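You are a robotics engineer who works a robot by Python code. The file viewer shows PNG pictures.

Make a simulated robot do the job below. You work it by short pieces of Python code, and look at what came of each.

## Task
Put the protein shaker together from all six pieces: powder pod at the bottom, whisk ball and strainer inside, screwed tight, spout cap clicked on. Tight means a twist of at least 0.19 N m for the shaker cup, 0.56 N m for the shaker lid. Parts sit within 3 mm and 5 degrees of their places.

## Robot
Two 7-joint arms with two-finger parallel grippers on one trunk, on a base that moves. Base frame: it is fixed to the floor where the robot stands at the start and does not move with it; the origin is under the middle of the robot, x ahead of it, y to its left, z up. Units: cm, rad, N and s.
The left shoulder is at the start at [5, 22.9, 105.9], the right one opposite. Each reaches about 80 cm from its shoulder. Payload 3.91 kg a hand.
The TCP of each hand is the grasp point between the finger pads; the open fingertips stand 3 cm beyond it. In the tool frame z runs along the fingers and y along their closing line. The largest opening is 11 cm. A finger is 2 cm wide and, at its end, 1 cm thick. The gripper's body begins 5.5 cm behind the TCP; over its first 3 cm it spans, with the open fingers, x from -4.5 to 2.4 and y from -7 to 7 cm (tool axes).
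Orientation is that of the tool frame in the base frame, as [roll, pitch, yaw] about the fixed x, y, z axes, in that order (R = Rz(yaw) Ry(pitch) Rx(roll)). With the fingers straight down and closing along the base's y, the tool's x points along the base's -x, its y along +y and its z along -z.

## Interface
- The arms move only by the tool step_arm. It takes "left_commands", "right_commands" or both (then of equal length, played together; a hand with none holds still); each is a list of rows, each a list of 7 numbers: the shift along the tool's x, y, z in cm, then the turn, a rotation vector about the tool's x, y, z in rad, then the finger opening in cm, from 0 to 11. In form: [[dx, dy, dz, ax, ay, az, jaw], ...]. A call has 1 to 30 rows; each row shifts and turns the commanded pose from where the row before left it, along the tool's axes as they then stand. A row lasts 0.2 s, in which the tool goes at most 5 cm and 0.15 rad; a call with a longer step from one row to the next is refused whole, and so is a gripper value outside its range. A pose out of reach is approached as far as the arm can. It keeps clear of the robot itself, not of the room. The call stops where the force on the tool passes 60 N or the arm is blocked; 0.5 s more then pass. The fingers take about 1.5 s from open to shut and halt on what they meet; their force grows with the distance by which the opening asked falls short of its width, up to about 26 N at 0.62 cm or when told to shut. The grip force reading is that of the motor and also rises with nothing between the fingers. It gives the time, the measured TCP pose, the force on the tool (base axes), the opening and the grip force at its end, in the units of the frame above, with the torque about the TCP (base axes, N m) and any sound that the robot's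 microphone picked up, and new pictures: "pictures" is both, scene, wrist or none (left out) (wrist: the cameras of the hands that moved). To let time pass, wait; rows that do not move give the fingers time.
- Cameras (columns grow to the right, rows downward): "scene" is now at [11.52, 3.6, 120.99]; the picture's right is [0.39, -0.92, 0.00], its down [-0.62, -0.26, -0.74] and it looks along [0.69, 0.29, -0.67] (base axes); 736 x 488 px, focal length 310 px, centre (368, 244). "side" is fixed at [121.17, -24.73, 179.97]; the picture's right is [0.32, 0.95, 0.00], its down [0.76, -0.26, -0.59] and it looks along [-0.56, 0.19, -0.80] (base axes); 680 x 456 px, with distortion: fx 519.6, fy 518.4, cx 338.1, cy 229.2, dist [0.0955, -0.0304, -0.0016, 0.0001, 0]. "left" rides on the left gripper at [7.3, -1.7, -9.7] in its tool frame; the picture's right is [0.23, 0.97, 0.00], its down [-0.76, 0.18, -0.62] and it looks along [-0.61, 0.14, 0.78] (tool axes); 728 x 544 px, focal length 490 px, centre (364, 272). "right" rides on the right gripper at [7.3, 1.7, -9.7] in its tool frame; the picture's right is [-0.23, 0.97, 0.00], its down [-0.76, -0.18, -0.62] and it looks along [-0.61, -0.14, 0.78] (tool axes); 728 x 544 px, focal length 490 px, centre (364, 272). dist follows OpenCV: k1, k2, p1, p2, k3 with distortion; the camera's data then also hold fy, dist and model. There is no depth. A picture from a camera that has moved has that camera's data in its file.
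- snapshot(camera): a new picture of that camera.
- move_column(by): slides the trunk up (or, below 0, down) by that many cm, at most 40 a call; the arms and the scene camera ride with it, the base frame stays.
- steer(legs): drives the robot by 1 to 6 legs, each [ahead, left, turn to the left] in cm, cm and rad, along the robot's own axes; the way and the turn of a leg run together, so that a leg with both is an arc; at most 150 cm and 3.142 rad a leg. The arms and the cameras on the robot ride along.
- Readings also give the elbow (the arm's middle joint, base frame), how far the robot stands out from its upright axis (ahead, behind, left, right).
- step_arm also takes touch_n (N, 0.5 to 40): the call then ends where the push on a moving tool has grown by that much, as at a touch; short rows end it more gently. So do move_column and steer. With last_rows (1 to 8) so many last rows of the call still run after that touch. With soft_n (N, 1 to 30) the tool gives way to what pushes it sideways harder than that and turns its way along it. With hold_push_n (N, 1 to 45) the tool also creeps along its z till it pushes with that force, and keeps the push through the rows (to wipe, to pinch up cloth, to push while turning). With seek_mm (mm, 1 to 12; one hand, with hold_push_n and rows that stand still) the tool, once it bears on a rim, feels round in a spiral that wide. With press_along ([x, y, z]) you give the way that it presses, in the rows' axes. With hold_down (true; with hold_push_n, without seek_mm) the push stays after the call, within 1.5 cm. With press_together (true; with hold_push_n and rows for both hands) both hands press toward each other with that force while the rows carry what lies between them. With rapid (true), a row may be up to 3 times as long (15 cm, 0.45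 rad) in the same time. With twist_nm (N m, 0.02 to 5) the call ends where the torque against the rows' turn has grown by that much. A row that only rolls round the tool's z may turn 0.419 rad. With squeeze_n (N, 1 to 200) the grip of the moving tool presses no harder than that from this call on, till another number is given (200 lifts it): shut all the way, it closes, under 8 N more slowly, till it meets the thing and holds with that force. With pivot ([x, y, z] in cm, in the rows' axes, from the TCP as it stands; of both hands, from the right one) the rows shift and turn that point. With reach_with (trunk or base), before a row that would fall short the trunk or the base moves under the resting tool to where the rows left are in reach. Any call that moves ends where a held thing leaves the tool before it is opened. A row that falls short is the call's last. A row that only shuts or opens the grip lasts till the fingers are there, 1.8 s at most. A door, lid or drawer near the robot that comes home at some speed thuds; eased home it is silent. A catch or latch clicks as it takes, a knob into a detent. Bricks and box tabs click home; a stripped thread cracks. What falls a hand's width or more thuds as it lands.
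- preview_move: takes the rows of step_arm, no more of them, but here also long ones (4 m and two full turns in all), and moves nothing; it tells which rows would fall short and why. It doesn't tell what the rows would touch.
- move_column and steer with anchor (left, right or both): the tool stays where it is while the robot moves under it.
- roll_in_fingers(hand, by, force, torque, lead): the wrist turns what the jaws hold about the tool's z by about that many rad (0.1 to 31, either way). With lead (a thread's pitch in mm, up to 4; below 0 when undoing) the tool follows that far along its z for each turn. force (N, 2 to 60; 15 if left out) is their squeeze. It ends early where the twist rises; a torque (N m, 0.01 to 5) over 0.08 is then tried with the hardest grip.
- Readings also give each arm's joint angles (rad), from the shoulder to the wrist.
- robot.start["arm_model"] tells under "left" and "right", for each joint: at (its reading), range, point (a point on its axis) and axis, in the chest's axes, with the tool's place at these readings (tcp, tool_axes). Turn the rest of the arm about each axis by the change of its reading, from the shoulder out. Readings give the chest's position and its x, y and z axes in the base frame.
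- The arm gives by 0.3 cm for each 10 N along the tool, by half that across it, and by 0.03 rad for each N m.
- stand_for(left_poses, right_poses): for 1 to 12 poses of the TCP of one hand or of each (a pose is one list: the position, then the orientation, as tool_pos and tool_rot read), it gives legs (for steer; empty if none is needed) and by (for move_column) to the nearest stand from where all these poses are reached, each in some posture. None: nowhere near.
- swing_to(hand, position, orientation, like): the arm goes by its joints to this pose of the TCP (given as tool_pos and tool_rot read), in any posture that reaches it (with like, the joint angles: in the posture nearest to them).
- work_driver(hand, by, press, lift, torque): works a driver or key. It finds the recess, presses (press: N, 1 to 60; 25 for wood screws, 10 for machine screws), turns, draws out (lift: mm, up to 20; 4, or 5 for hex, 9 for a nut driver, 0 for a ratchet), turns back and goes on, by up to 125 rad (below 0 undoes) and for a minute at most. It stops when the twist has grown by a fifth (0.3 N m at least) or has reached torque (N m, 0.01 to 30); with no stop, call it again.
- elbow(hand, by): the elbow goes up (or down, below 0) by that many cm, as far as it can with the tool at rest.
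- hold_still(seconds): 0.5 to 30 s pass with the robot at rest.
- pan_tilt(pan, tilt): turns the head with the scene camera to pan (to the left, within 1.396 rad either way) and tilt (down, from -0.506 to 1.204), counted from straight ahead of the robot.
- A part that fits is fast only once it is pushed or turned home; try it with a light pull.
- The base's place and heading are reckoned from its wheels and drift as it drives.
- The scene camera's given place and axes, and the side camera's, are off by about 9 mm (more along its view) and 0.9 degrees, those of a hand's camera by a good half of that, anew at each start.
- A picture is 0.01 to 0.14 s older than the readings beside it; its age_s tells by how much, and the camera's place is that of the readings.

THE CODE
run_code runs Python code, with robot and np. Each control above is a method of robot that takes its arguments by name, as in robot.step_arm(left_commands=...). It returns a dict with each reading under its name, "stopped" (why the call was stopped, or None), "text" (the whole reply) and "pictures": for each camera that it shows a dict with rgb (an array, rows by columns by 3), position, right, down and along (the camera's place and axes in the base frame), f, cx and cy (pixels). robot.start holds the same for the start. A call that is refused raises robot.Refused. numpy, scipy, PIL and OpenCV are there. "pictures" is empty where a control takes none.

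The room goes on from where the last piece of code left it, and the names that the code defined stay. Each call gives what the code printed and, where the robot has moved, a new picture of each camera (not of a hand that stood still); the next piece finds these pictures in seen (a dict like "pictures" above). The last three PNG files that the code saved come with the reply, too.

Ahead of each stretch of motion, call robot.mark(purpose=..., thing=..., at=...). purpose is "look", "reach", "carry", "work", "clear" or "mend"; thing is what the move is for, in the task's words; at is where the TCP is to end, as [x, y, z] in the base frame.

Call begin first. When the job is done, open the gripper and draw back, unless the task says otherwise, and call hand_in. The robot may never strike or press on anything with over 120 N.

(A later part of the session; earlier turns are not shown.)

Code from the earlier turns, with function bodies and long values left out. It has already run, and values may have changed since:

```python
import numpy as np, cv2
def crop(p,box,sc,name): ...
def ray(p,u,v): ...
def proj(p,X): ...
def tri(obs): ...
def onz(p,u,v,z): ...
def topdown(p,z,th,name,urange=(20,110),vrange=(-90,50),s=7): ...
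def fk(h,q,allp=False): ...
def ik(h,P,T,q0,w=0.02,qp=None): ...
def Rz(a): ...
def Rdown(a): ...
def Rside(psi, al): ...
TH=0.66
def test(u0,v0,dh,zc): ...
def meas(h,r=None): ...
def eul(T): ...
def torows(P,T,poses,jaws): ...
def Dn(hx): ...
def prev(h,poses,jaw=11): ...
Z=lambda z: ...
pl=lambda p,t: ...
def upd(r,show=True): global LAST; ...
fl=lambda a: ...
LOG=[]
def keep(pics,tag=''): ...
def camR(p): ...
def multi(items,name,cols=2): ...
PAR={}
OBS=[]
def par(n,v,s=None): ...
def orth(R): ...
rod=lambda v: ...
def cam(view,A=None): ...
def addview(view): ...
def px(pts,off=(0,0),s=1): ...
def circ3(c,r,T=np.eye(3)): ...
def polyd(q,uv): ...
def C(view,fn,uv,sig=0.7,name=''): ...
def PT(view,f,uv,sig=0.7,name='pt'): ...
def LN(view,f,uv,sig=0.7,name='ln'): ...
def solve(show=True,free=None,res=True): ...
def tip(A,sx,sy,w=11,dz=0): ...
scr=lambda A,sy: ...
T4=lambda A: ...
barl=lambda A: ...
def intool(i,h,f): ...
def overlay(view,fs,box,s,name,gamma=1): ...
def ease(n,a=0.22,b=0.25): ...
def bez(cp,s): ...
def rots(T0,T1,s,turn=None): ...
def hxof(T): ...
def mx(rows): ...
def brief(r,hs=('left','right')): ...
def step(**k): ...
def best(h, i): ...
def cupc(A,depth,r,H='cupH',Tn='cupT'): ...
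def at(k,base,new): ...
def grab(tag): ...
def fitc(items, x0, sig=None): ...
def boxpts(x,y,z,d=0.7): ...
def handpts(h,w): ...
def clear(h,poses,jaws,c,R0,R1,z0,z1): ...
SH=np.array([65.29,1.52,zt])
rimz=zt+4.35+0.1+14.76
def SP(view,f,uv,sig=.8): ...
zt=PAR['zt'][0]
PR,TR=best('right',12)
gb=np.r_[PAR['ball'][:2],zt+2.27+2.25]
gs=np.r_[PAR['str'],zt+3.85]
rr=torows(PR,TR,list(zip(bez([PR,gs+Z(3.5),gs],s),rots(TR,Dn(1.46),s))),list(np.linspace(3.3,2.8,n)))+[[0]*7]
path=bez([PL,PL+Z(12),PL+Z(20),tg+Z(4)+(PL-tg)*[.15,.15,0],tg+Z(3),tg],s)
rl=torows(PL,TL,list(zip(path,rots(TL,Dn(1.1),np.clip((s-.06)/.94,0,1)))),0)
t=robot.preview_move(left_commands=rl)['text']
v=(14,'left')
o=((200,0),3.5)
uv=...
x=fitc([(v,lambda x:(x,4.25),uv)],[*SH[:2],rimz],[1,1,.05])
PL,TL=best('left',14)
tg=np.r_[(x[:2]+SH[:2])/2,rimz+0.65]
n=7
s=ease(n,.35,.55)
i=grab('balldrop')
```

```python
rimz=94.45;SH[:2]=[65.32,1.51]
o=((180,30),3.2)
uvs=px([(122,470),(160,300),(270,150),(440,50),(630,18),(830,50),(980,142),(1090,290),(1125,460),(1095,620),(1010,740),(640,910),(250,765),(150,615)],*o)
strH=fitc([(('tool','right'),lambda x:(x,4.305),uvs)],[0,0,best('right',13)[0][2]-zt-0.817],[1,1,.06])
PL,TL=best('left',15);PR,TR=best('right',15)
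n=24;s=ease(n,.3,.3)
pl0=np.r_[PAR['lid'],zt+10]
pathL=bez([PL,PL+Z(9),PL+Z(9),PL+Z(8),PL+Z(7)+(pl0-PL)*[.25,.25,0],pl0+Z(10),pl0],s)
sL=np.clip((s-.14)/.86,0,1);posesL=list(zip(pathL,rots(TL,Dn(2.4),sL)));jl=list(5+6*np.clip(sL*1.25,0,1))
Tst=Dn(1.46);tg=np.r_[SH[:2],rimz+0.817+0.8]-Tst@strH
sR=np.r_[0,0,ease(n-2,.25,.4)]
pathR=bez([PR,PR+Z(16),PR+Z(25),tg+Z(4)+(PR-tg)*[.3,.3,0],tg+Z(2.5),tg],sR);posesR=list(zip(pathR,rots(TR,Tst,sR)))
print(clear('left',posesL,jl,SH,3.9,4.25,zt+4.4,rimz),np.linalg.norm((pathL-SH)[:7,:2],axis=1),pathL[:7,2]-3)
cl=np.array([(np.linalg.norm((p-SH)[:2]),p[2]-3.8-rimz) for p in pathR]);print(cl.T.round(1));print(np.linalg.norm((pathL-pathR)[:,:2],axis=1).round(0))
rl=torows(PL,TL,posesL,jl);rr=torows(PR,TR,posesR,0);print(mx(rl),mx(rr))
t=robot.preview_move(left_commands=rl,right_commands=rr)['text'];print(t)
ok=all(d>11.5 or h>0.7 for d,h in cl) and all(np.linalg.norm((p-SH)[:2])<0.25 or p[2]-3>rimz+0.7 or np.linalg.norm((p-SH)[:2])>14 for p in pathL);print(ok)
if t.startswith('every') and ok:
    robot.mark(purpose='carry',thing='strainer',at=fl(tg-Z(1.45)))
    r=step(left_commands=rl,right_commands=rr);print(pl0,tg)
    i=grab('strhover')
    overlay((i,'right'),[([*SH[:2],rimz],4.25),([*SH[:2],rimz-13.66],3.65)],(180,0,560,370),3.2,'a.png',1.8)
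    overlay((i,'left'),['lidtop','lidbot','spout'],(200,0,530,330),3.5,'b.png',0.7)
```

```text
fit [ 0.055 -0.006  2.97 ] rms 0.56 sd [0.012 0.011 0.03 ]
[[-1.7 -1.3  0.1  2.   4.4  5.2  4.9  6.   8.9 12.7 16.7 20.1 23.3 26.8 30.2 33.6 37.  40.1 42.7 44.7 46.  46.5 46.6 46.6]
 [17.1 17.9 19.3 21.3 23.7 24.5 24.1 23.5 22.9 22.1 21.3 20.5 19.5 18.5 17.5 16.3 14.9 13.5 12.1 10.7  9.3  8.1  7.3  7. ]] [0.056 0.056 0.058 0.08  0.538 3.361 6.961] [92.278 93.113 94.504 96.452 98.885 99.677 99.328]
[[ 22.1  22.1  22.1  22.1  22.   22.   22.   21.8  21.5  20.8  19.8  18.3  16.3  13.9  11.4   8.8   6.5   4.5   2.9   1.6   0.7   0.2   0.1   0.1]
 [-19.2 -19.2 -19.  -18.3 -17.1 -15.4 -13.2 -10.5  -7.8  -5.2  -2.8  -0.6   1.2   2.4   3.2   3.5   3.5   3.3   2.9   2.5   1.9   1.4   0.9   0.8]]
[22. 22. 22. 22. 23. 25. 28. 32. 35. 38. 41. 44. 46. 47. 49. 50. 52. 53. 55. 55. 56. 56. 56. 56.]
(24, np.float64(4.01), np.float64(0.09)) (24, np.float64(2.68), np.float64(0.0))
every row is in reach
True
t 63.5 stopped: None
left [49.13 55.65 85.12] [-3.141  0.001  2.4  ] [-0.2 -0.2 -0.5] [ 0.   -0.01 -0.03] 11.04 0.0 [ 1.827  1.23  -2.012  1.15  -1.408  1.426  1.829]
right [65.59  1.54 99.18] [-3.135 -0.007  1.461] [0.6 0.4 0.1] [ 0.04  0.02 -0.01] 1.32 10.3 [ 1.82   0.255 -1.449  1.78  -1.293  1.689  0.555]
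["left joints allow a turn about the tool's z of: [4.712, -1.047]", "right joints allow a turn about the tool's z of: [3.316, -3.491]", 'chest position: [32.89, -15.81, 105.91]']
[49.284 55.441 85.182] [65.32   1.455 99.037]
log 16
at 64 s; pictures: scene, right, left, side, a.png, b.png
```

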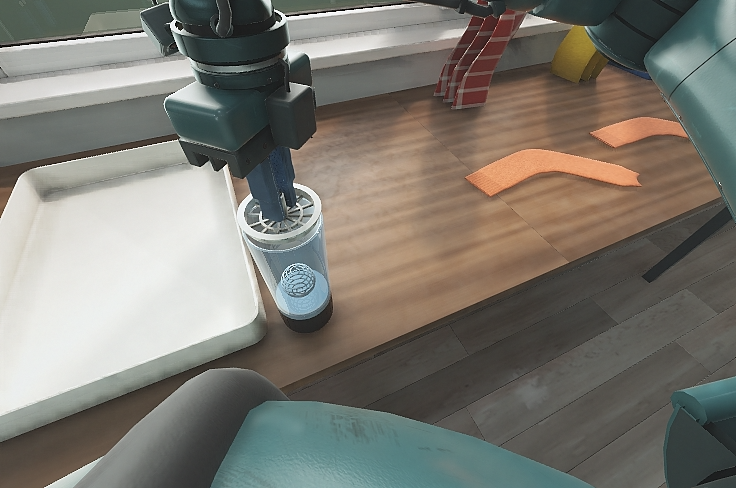

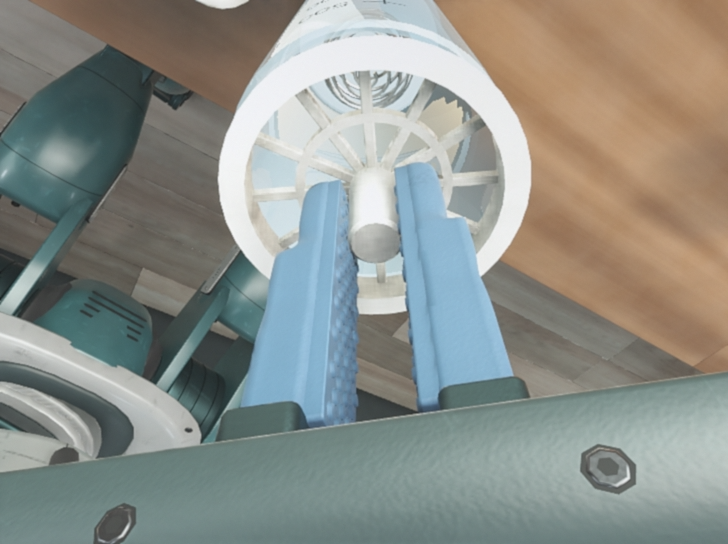

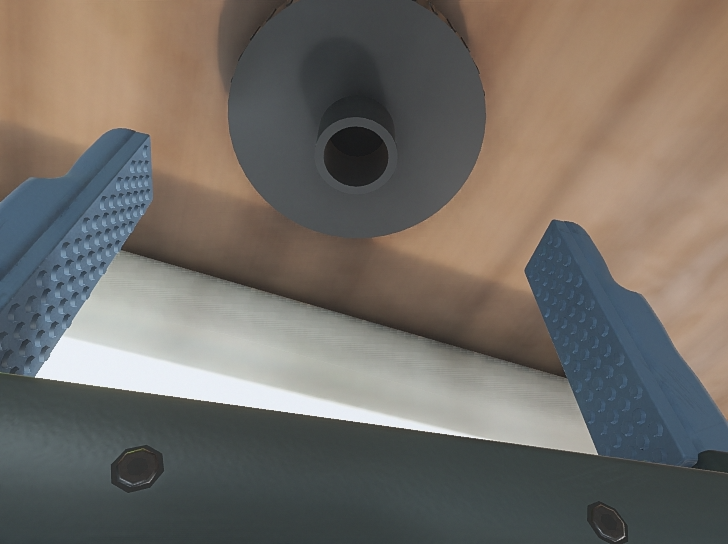

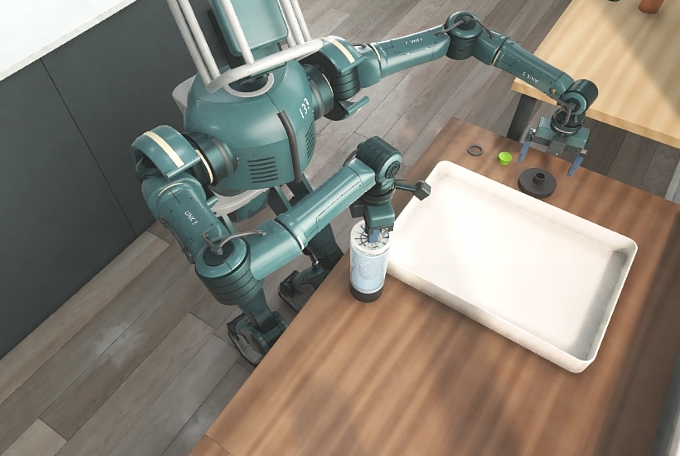

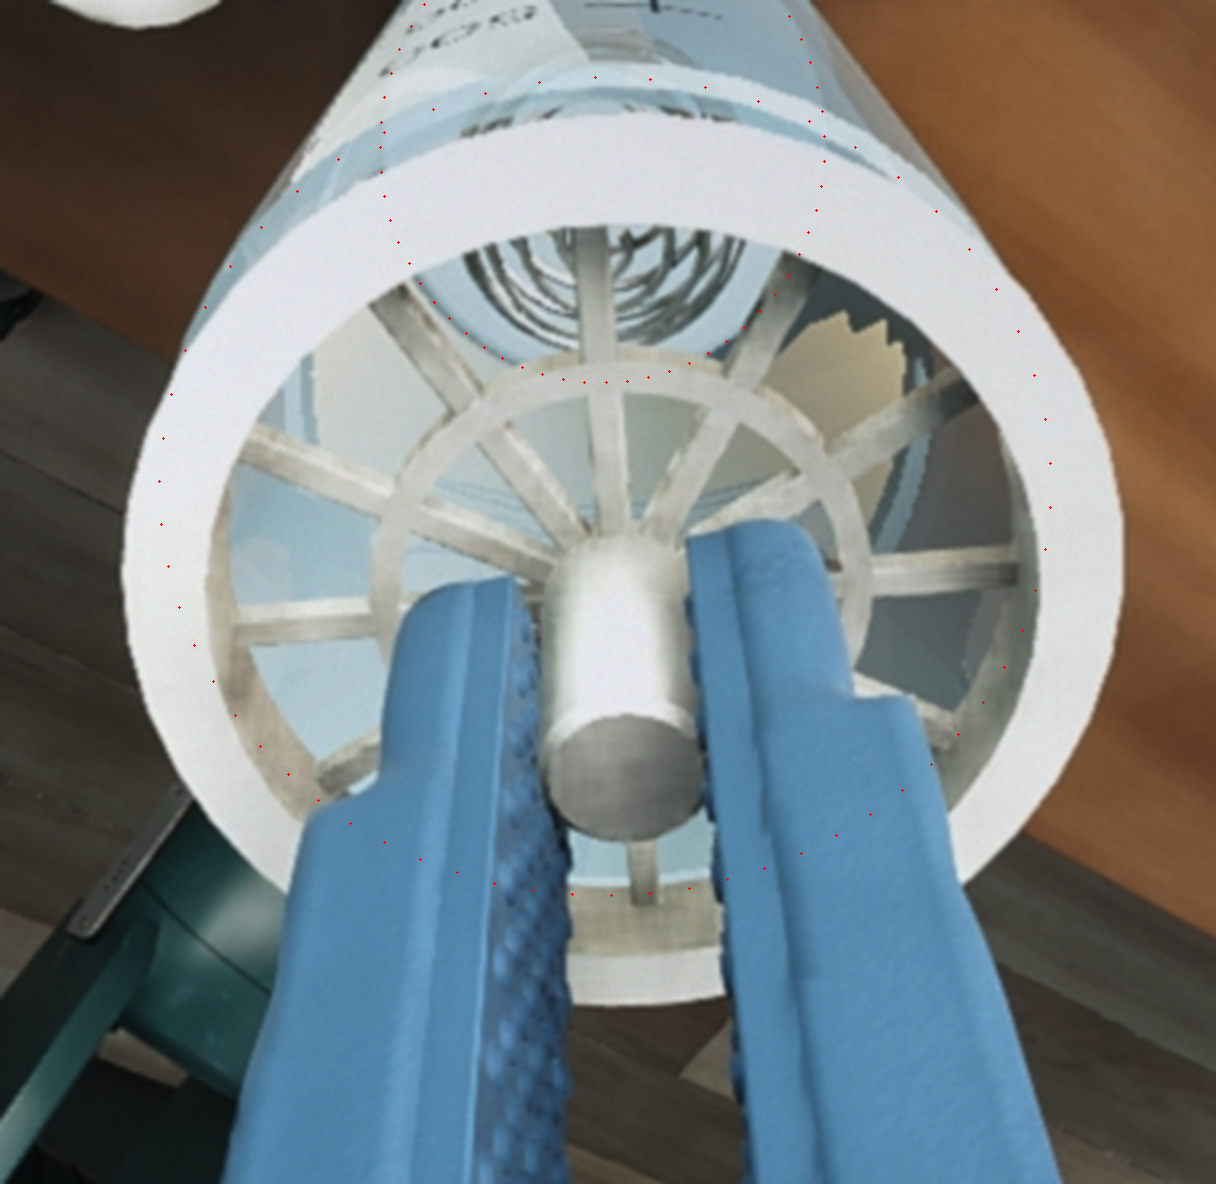

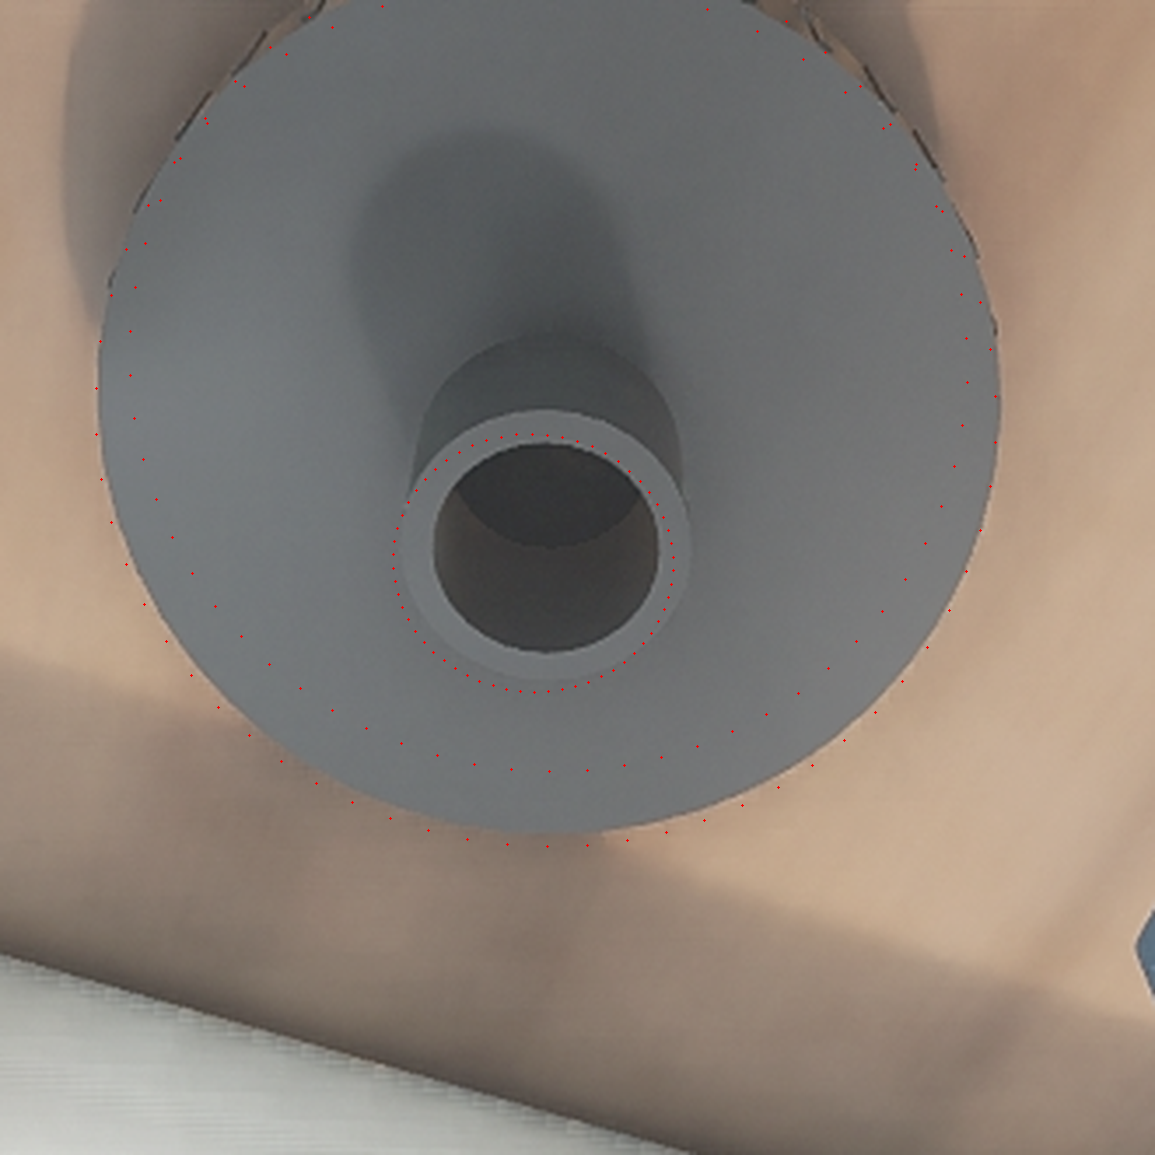

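```python
PR,TR=best('right',16);print(PR,eul(TR))
o=((180,0),3.2);v=(16,'right')
uo=px([(183,345),(240,235),(480,82),(600,62),(720,77),(830,122),(900,170),(605,886),(690,878)],*o);ui=px([(600,87),(700,96),(800,130)],*o)
xr=fitc([(v,lambda x:(x,4.25),uo),(v,lambda x:(x,4.055),ui)],[*SH[:2],rimz],[1,1,.05])
uf=px([(122,570),(160,395),(270,247),(440,146),(630,114),(830,146),(980,240),(1090,388),(1125,558),(1095,718),(1010,838),(640,1006),(250,860),(150,712)],*o)
strH=fitc([(('tool','right'),lambda x:(x,4.305),uf)],strH,[1,1,.03])
xs=fitc([(v,lambda x:(x,4.305),uf)],PR+TR@strH,[1,1,.05]);print('strainer',PR+TR@strH,'offset to cup',xr-xs)
v=(16,'left');o=((200,0),3.5)
C(v,'lidtop',px([(98,390),(125,545),(215,695),(370,802),(550,834),(720,800),(870,705),(965,565),(1001,400),(975,262),(880,112),(760,8),(320,15),(220,95),(138,215)],*o))
C(v,'spout',px([(400,548),(443,448),(547,409),(650,450),(692,548),(648,642),(547,680),(443,643)],*o))
OBS.append(((16,'left'),'centred',lambda A,p:A['lid']-A['spout'],0.02))
solve(['zt','lid','spout','lidD','cap','capD'])
print(best('left',16)[0],eul(best('left',16)[1]),PAR['n_16_left'])
c=cam((16,'left'));print('tray foot',[(Rz(-TH)@onz(c,*uv,zt)).round(1) for uv in ((125,251),(565,378))],Rz(-TH)@np.r_[PAR['lid'],0])
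fs=[(xr,4.25),(xs,4.305)]
overlay((16,'scene'),fs,(225,170,345,270),10,'a.png');overlay((16,'side'),fs,(340,210,405,280),12,'c.png')
```

```text
[65.513  1.496 99.249] [-3.136 -0.006  1.461]
fit [65.339  1.612 94.416] rms 0.65 sd [0.022 0.015 0.042]
fit [ 0.053 -0.007  2.964] rms 0.54 sd [0.012 0.011 0.022]
fit [65.498  1.561 96.288] rms 0.48 sd [0.011 0.012 0.026]
strainer [65.498  1.568 96.285] offset to cup [-0.159  0.051 -1.872]
cost 201.4 n 638
zt [75.162] +- [0.048]
lid [49.226 55.505] +- [0.054 0.058]
spout [49.235 55.504] +- [0.055 0.057]
cap [38.304 52.099] +- [0.066 0.088]
lidD [4.714 1.685 1.413 3.644] +- [0.017 0.043 0.01  0.045]
capD [1.819 1.483] +- [0.026 0.06 ]
[((3, 'right'), 'powder', 1.7), ((3, 'left'), 'strtop', 1.7), (('tool', 'right'), 'ln', 1.6), ((4, 'left'), 'podsh', 1.7), ((5, 'right'), 'bot2', 1.4)]
[49.19  55.588 85.133] [-3.14   0.001  2.399] [-0.002  0.04   0.015 -0.     0.     0.   ]
tray foot [array([65.1,  3.2, 75.2]), array([90.5,  3.6, 75.2])] [72.919 13.667  0.   ]
at 64 s; pictures: a.png, c.png
```

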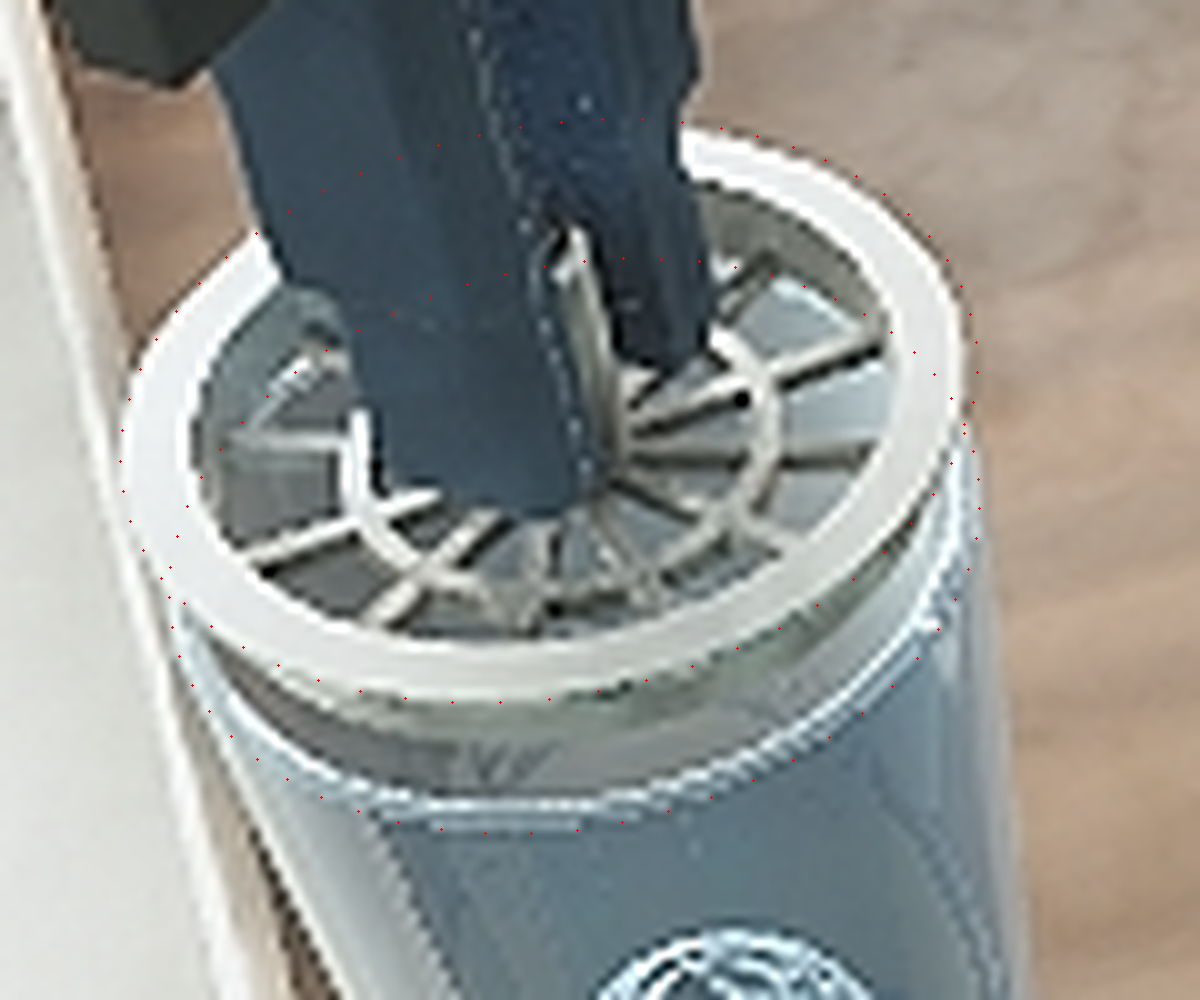

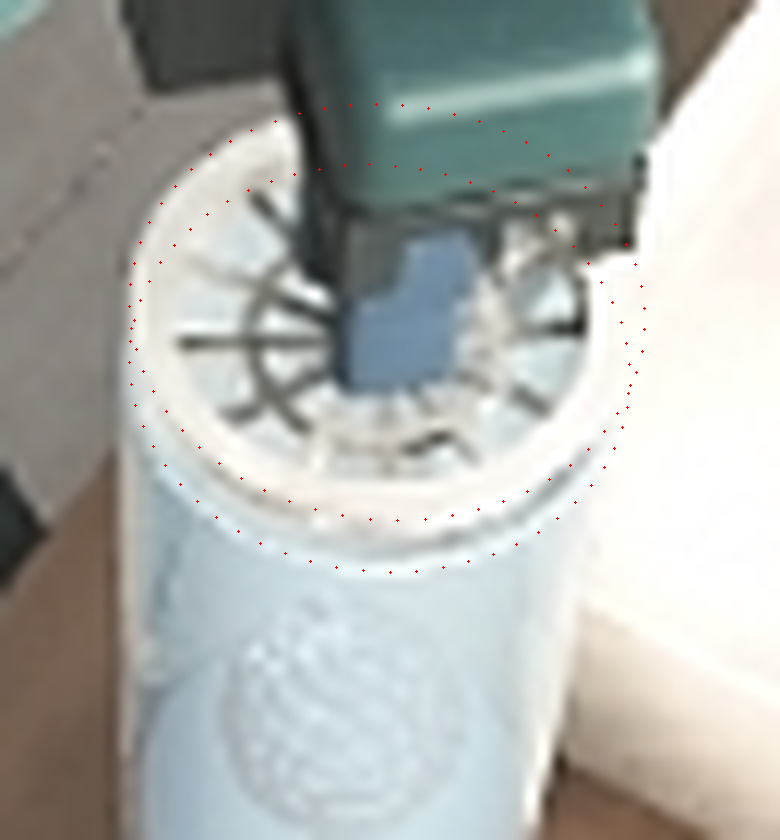

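```python
c0=PR+TR@strH;c1=c0+[-0.165,0.02,0];T1=Dn(1.461)
poses=[(c0+(c1-c0)*.6+Z(-.2)-T1@strH,T1),(c1+Z(-.55)-T1@strH,T1)]+[(c1+Z(-d)-T1@strH,T1) for d in (.85,1.1,1.3,1.48,1.62,1.75,1.87,1.99,2.1)]
r=step(right_commands=torows(PR,TR,poses,0),touch_n=2.5)
i=grab('strset');P_,T_=best('right',i);print('flange top',P_+T_@strH,'rim',xr)
crop(LOG[i]['pics']['scene'],(225,170,345,270),10,'a.png')
overlay((i,'right'),[(xr,4.25),(P_+T_@strH,4.305)],(180,0,560,370),3.2,'b.png',1.8)
```

```text
t 64.9 stopped: stopped in row 4 (right hand): the force on the tool changed by as much as was asked; the commanded pose now lies on the row's line, as far along as the tool got
left [49.13 55.64 85.15] [-3.142  0.001  2.397] [ 0.7 -0.9 -0.7] [-0.01 -0.02 -0.03] 11.04 0.0 [ 1.827  1.23  -2.012  1.15  -1.408  1.426  1.829]
right [65.29  1.4  98.3 ] [-3.14   0.002  1.463] [1.3 0.1 1. ] [-0.04  0.   -0.05] 1.32 11.0 [ 1.812  0.25  -1.459  1.787 -1.302  1.686  0.564]
["right joints allow a turn about the tool's z of: [3.142, -3.491]", 'chest position: [32.89, -15.81, 105.91]', "stopped in row 4 (right hand): the force on the tool changed by as much as was asked; the commanded pose now lies on the row's line, as far along as the tool got"]
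log 17
flange top [65.272  1.462 95.444] rim [65.339  1.612 94.416]
at 65 s; pictures: scene, right, side, a.png, b.png
```

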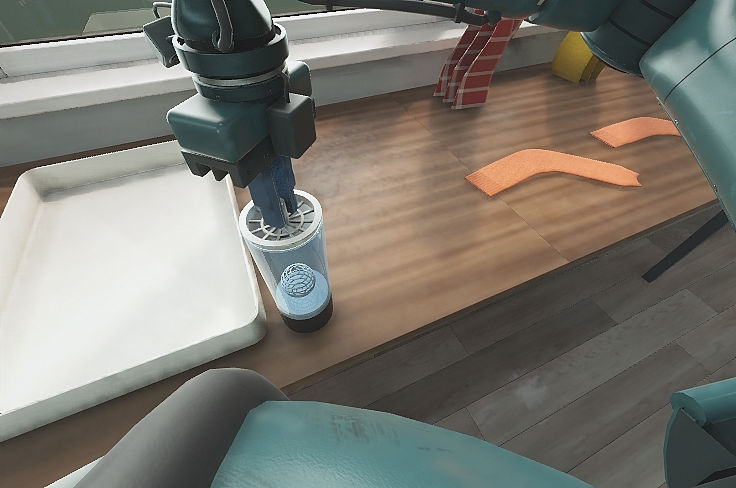

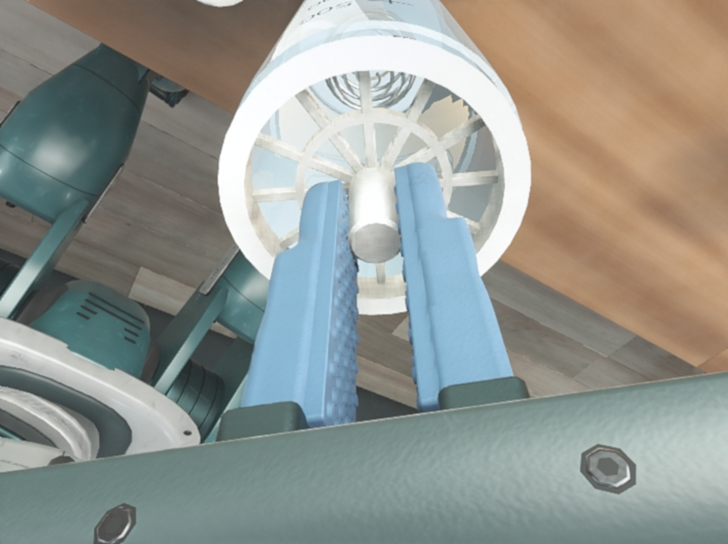

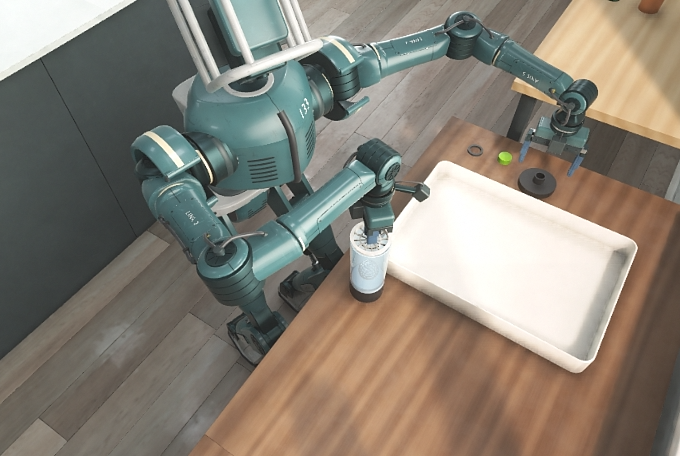

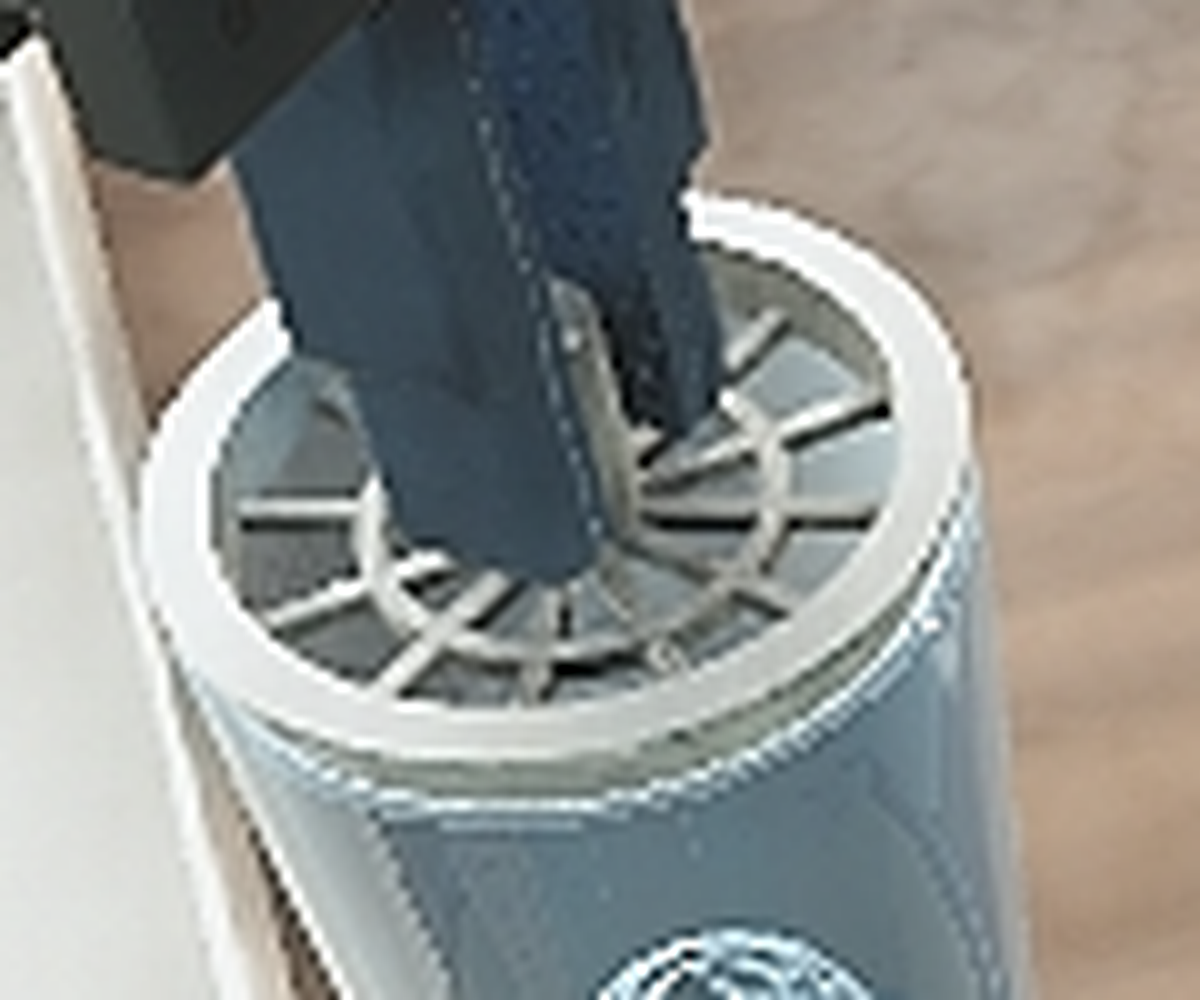

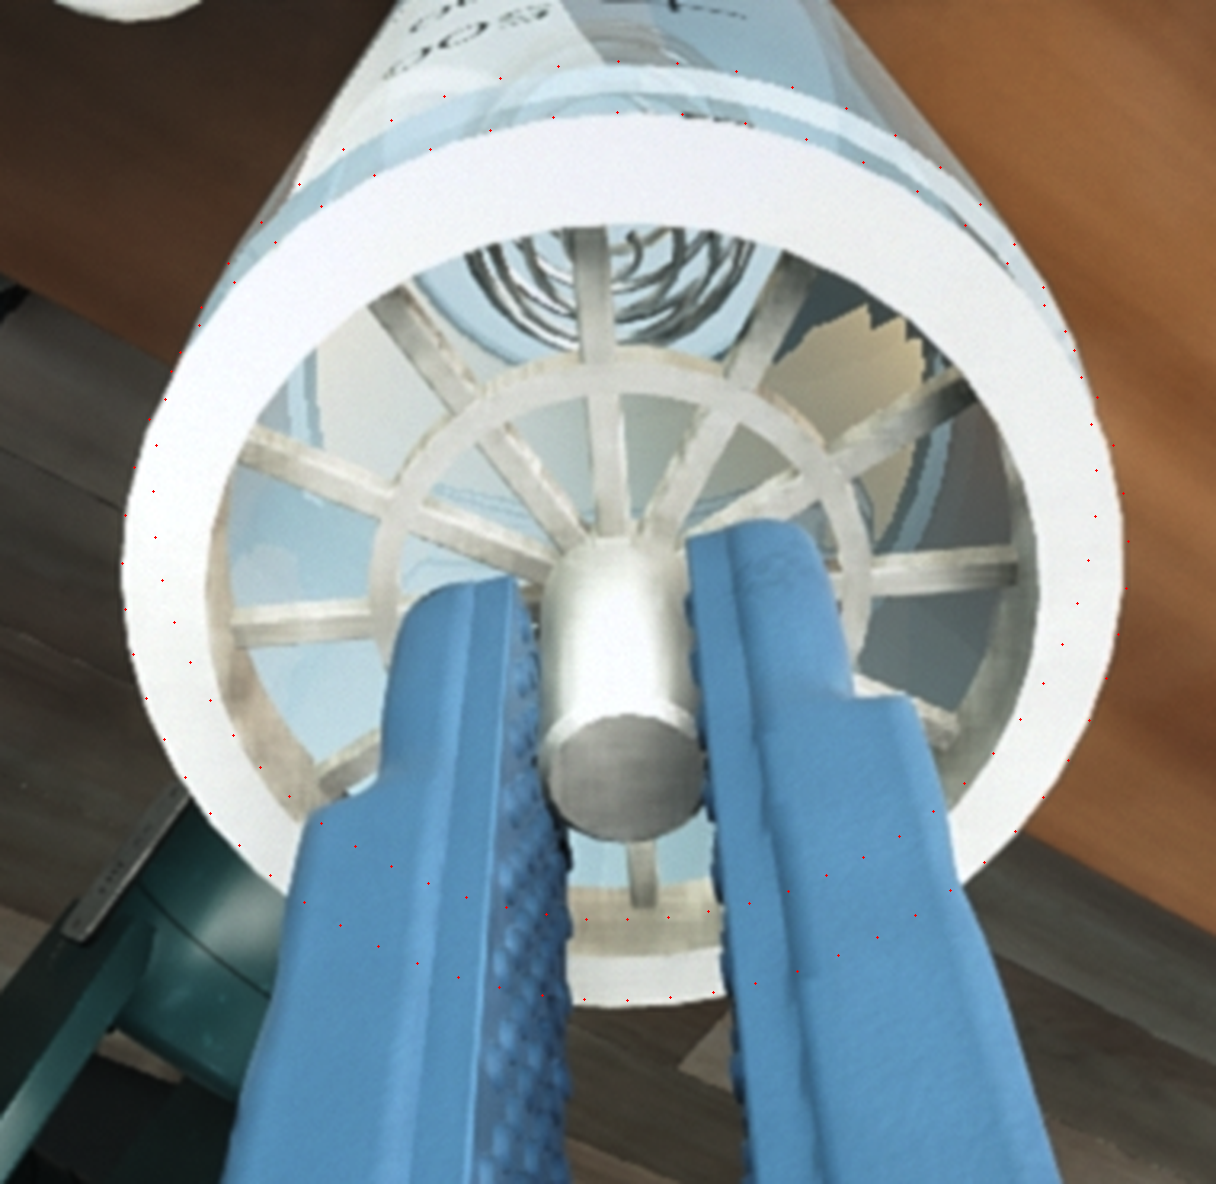

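```python
from scipy.ndimage import map_coordinates,gaussian_filter
def avgpic(c,n=4): return np.mean([robot.snapshot(camera=c)['pictures'][c]['rgb'] for _ in range(n)],0)
im=avgpic('right')
def stretch(im,lo,hi): return np.clip((im-lo)/(hi-lo)*255,0,255).astype(np.uint8)
crop(stretch(im,150,255),(210,0,540,170),4.5,'a.png')
o=((180,0),3.2);v=('tool','right')
uo=px([(620,66),(750,78),(850,112),(940,168),(1015,245),(1060,315),(500,86),(400,120),(300,188),(230,262)],*o);ui=px([(620,92),(750,105),(850,140)],*o)
for sz in (.01,1):
    x=fitc([(v,lambda x:(x,4.25),uo),(v,lambda x:(x,4.055),ui)],[0,0,strH[2]+.87],[1,1,sz]);print(x-strH,T_@(x-strH))
```

```text
fit [0.222 0.066 3.834] rms 0.51 sd [0.009 0.014 0.01 ]
[0.169 0.073 0.87 ] [ 0.089  0.157 -0.871]
fit [0.211 0.067 3.893] rms 0.49 sd [0.026 0.014 0.135]
[0.158 0.074 0.929] [ 0.088  0.147 -0.929]
at 65 s; pictures: a.png
```

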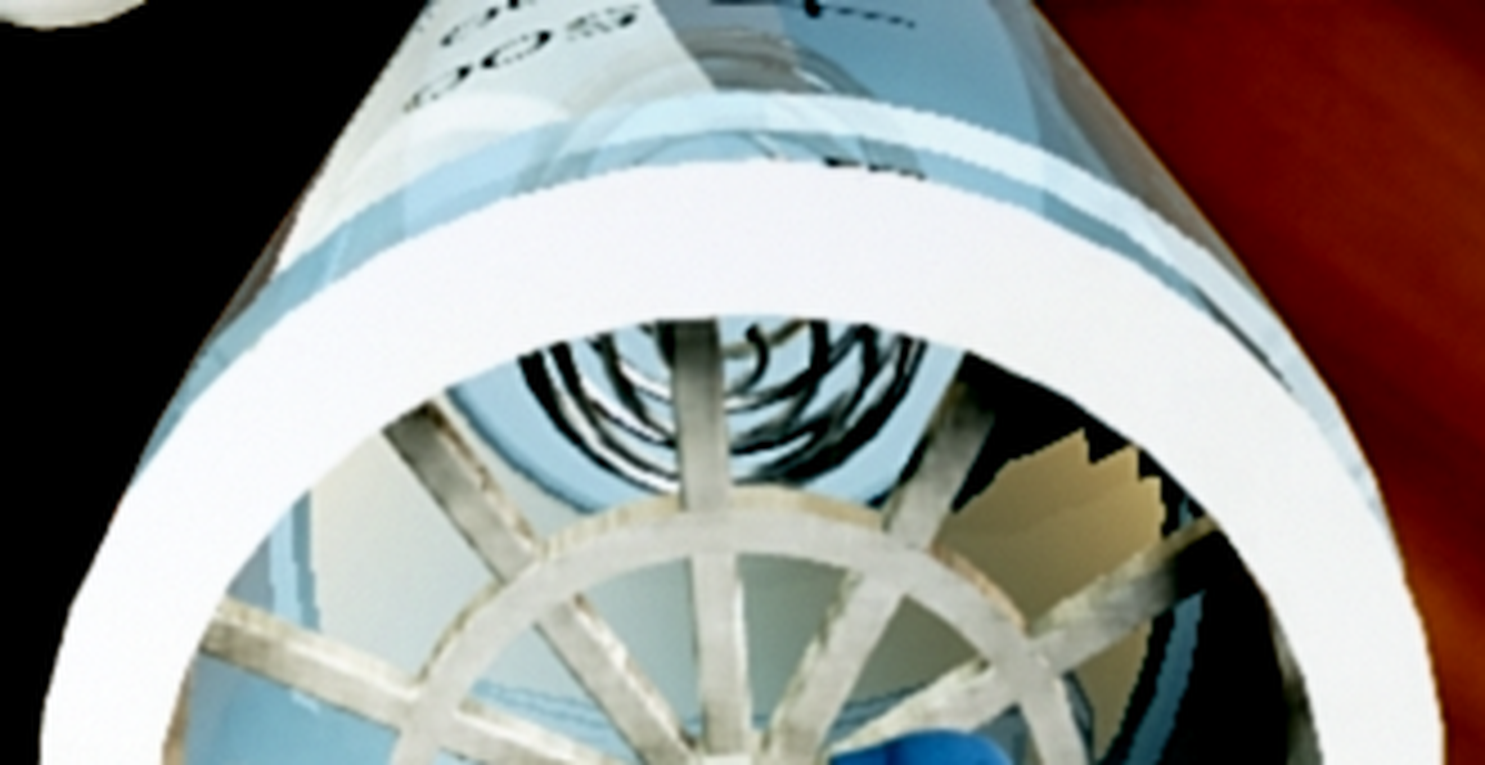

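```python
rows=[[0.165,0.07,-0.04,0,0,0,0],[0,0,0.06,0,0,0,0]]+[[0,0,0.13,0,0,0,0]]*8
r=step(right_commands=rows,touch_n=2.5)
i=grab('strset2');P_,T_=best('right',i);print('flange top',P_+T_@strH,'rim',xr)
crop(LOG[i]['pics']['scene'],(225,170,345,270),10,'a.png')
overlay((i,'right'),[(xr,4.25),(P_+T_@strH,4.305)],(180,0,560,370),3.2,'b.png',1.8)
```

```text
t 67.6 stopped: stopped in row 10 (right hand): the force on the tool changed by as much as was asked; the commanded pose now lies on the row's line, as far along as the tool got
left [49.13 55.64 85.15] [-3.142  0.001  2.397] [ 0.4 -0.1 -0.8] [-0.02  0.   -0.01] 11.04 0.1 [ 1.827  1.23  -2.012  1.15  -1.408  1.426  1.829]
right [65.49  1.5  97.55] [-3.14   0.002  1.463] [0.4 0.4 0.2] [-0.02 -0.03 -0.03] 1.32 10.3 [ 1.798  0.248 -1.473  1.789 -1.319  1.672  0.562]
["right joints allow a turn about the tool's z of: [3.142, -3.491]", 'chest position: [32.89, -15.81, 105.9]', "stopped in row 10 (right hand): the force on the tool changed by as much as was asked; the commanded pose now lies on the row's line, as far along as the tool got"]
log 18
flange top [65.423  1.626 94.572] rim [65.339  1.612 94.416]
at 68 s; pictures: scene, right, side, a.png, b.png
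```

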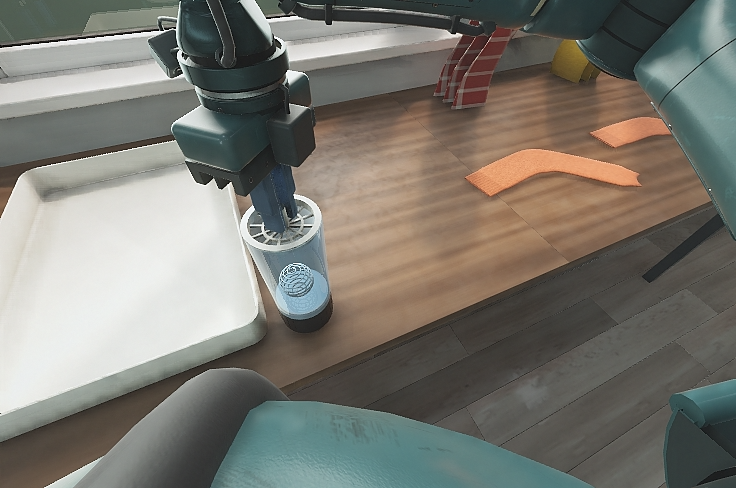

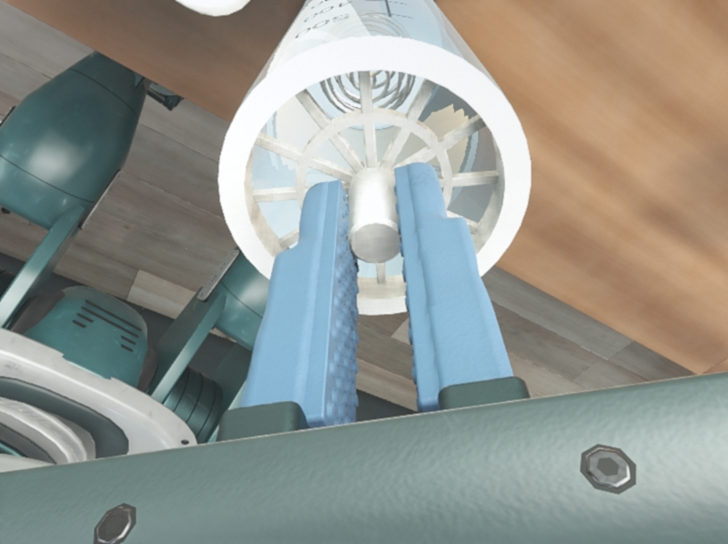

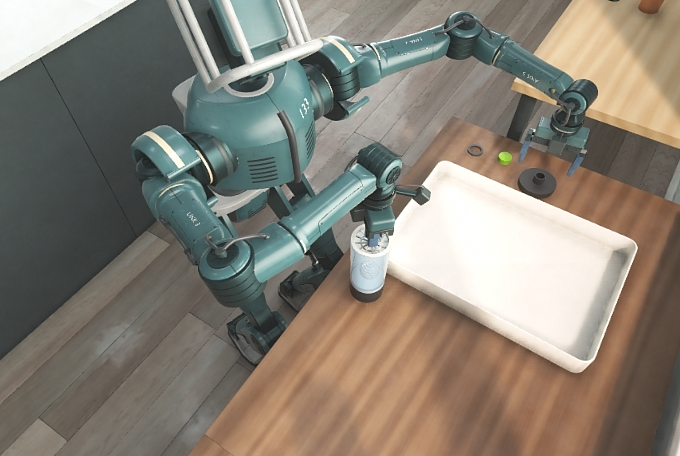

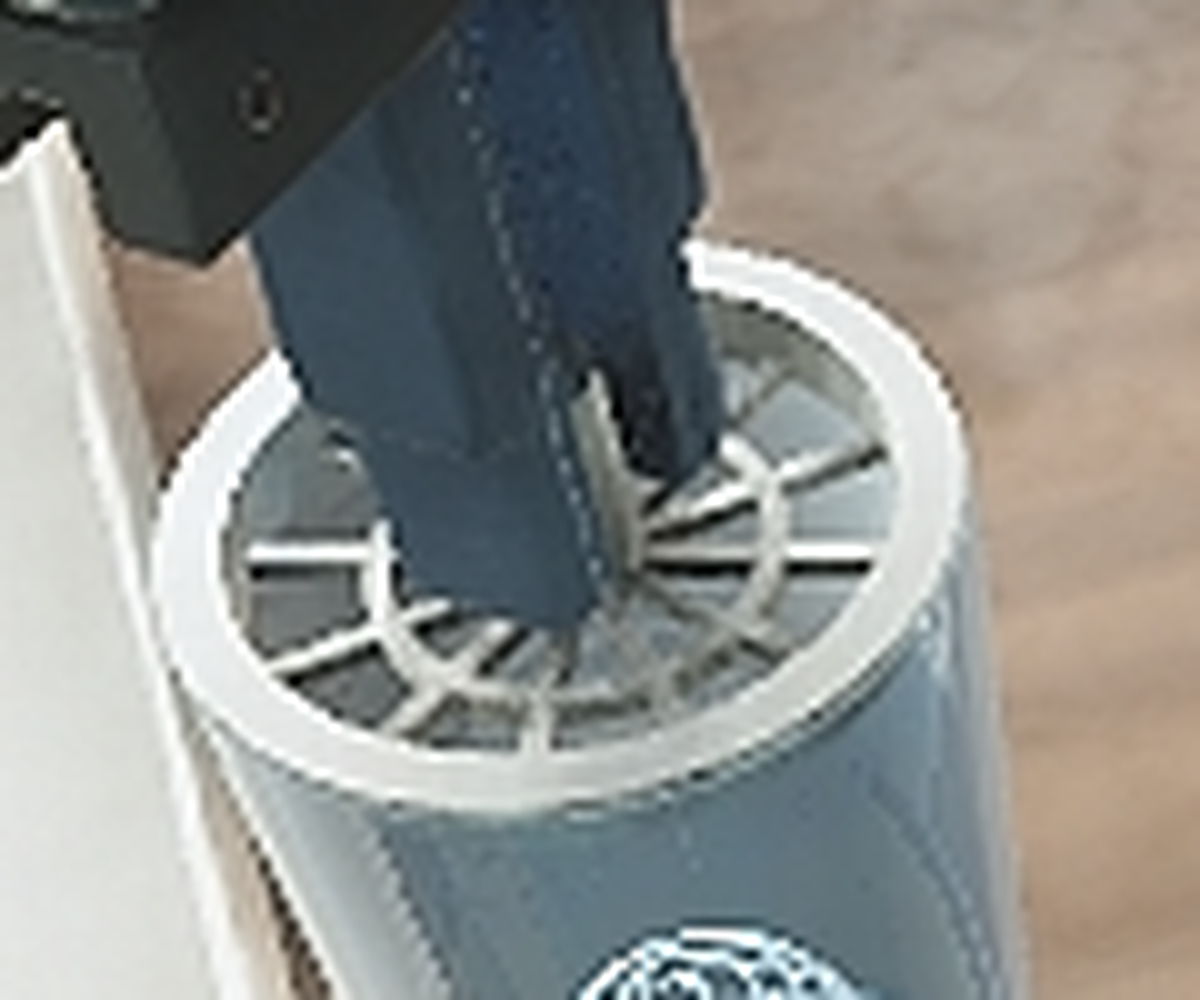

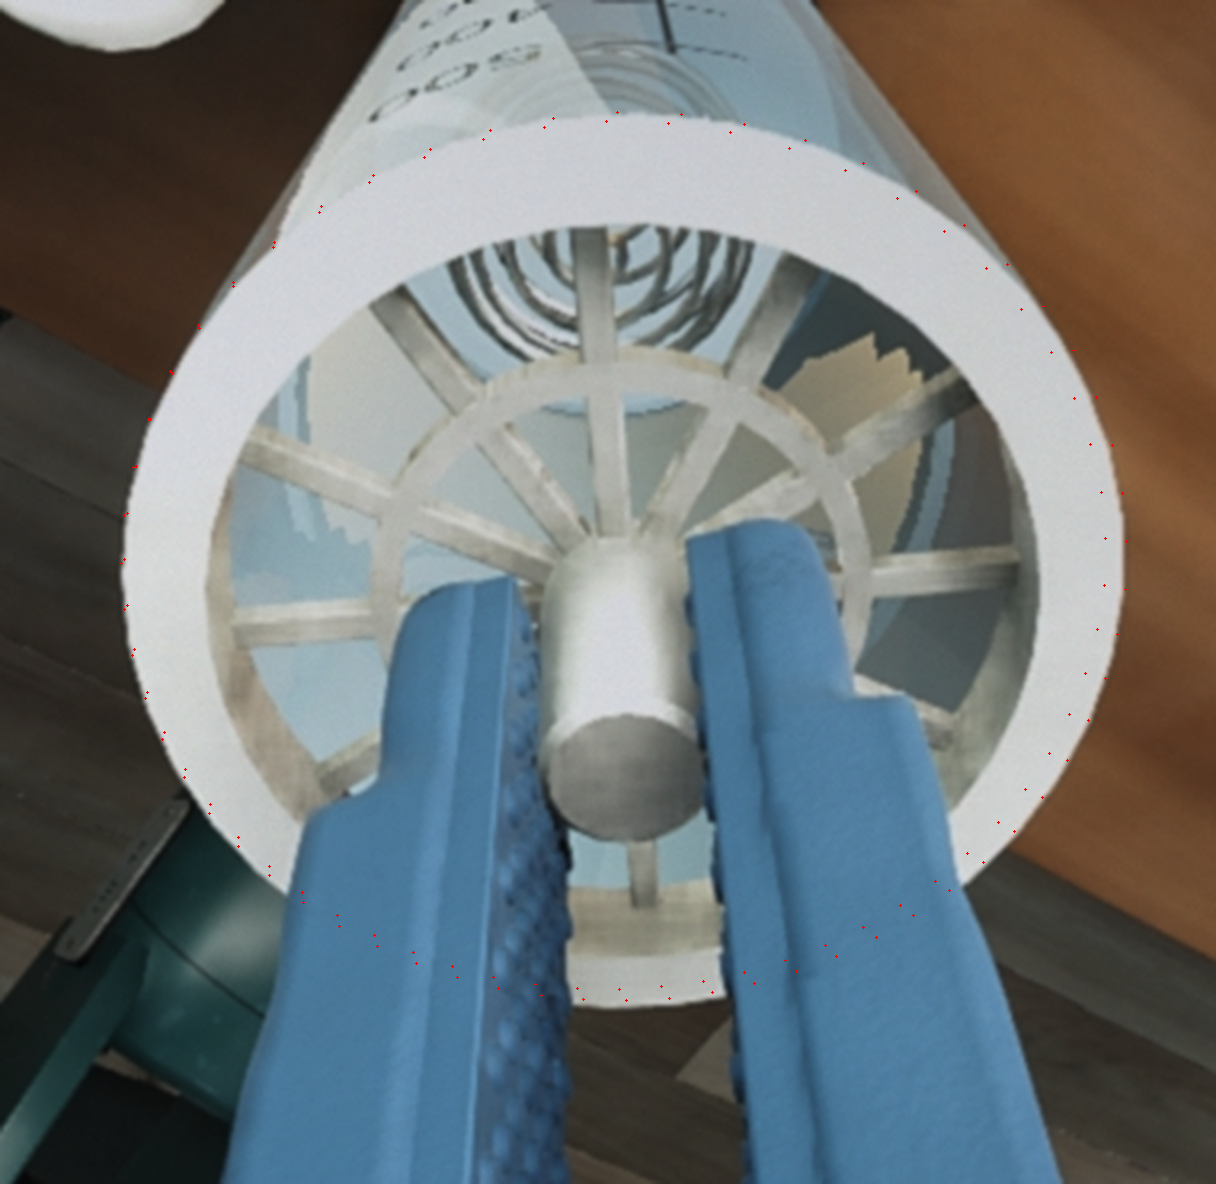

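```python
SH[:2]=[65.35,1.56];rimz=94.43
PL,TL=best('left',18);PR,TR=best('right',18)
Tc=Rside(1.9,0.12);holdc=np.r_[SH[:2],84.5]-1.2*Tc[:,2];bk=-Tc[:,2]*[1,1,0];bk/=np.linalg.norm(bk)
n=22;s=ease(n,.2,.3)
pathR=bez([PR,PR+Z(7.5),PR+Z(7)+2*bk,PR+Z(5)+18*bk,holdc-16*Tc[:,2],holdc-9*Tc[:,2],holdc],s)
sr=np.r_[np.zeros(4),ease(13,.2,.25),np.ones(n-17)]
posesR=list(zip(pathR,rots(TR,Tc,sr)));jr=list(np.interp(np.arange(n),[0,4,12,17,21],[3,3,10.6,10.6,9.4]))
print(clear('right',posesR,jr,SH,3.9,4.3,zt+4.4,rimz+.15));print(clear('right',posesR,jr,SH,.7,.7,zt+4.4,rimz+2.0)[0])
gl=np.r_[PAR['lid'],zt+3.3];sl=np.r_[np.zeros(n-8),ease(8,.35,.55)]
posesL=list(zip(bez([PL,gl+Z(4.5),gl],sl),rots(TL,Dn(2.4),sl)))
rl=torows(PL,TL,posesL,11)+[[0]*7];rr=torows(PR,TR,posesR,jr)+[[0]*7];print(mx(rl),mx(rr));print(pathR.round(1).T)
print(robot.preview_move(left_commands=rl,right_commands=rr)['text'])
```

```text
[[ 0.2  1.   2.2  3.9  4.9  4.7  4.2  3.9  3.9  4.5  5.3  5.7  5.7  4.9  3.8  2.6  1.7  1.3  1.1  0.9  0.8  0.6]
 [19.6 20.4 21.6 23.3 24.3 23.9 22.9 21.5 19.9 18.1 16.1 14.1 12.3 10.4  8.3  7.   6.3  6.   5.8  5.7  5.7  5.7]]
[0.7 0.7 0.8 2.1 3.2 3.9 4.8 5.8 6.9 8.  8.8 9.2 9.1 8.4 7.2 6.  5.1 4.7 4.5 4.3 4.2 4. ]
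(23, np.float64(1.51), np.float64(0.001)) (23, np.float64(2.24), np.float64(0.149))
[[ 65.4  65.4  65.5  65.7  66.3  67.   67.7  68.3  68.8  69.2  69.4  69.5  69.3  68.9  68.3  67.7  67.1  66.6  66.2  66.   65.8  65.7]
 [  1.6   1.6   1.4   0.8  -1.   -3.1  -5.   -6.8  -8.3  -9.4 -10.2 -10.4  -9.9  -8.8  -7.1  -5.2  -3.5  -2.1  -1.   -0.2   0.3   0.4]
 [ 97.8  98.6  99.8 101.5 102.5 102.3 101.4 100.1  98.5  96.6  94.5  92.3  90.1  88.2  86.8  85.8  85.3  85.   84.8  84.7  84.7  84.6]]
every row is in reach
at 68 s; pictures: scene, side
```

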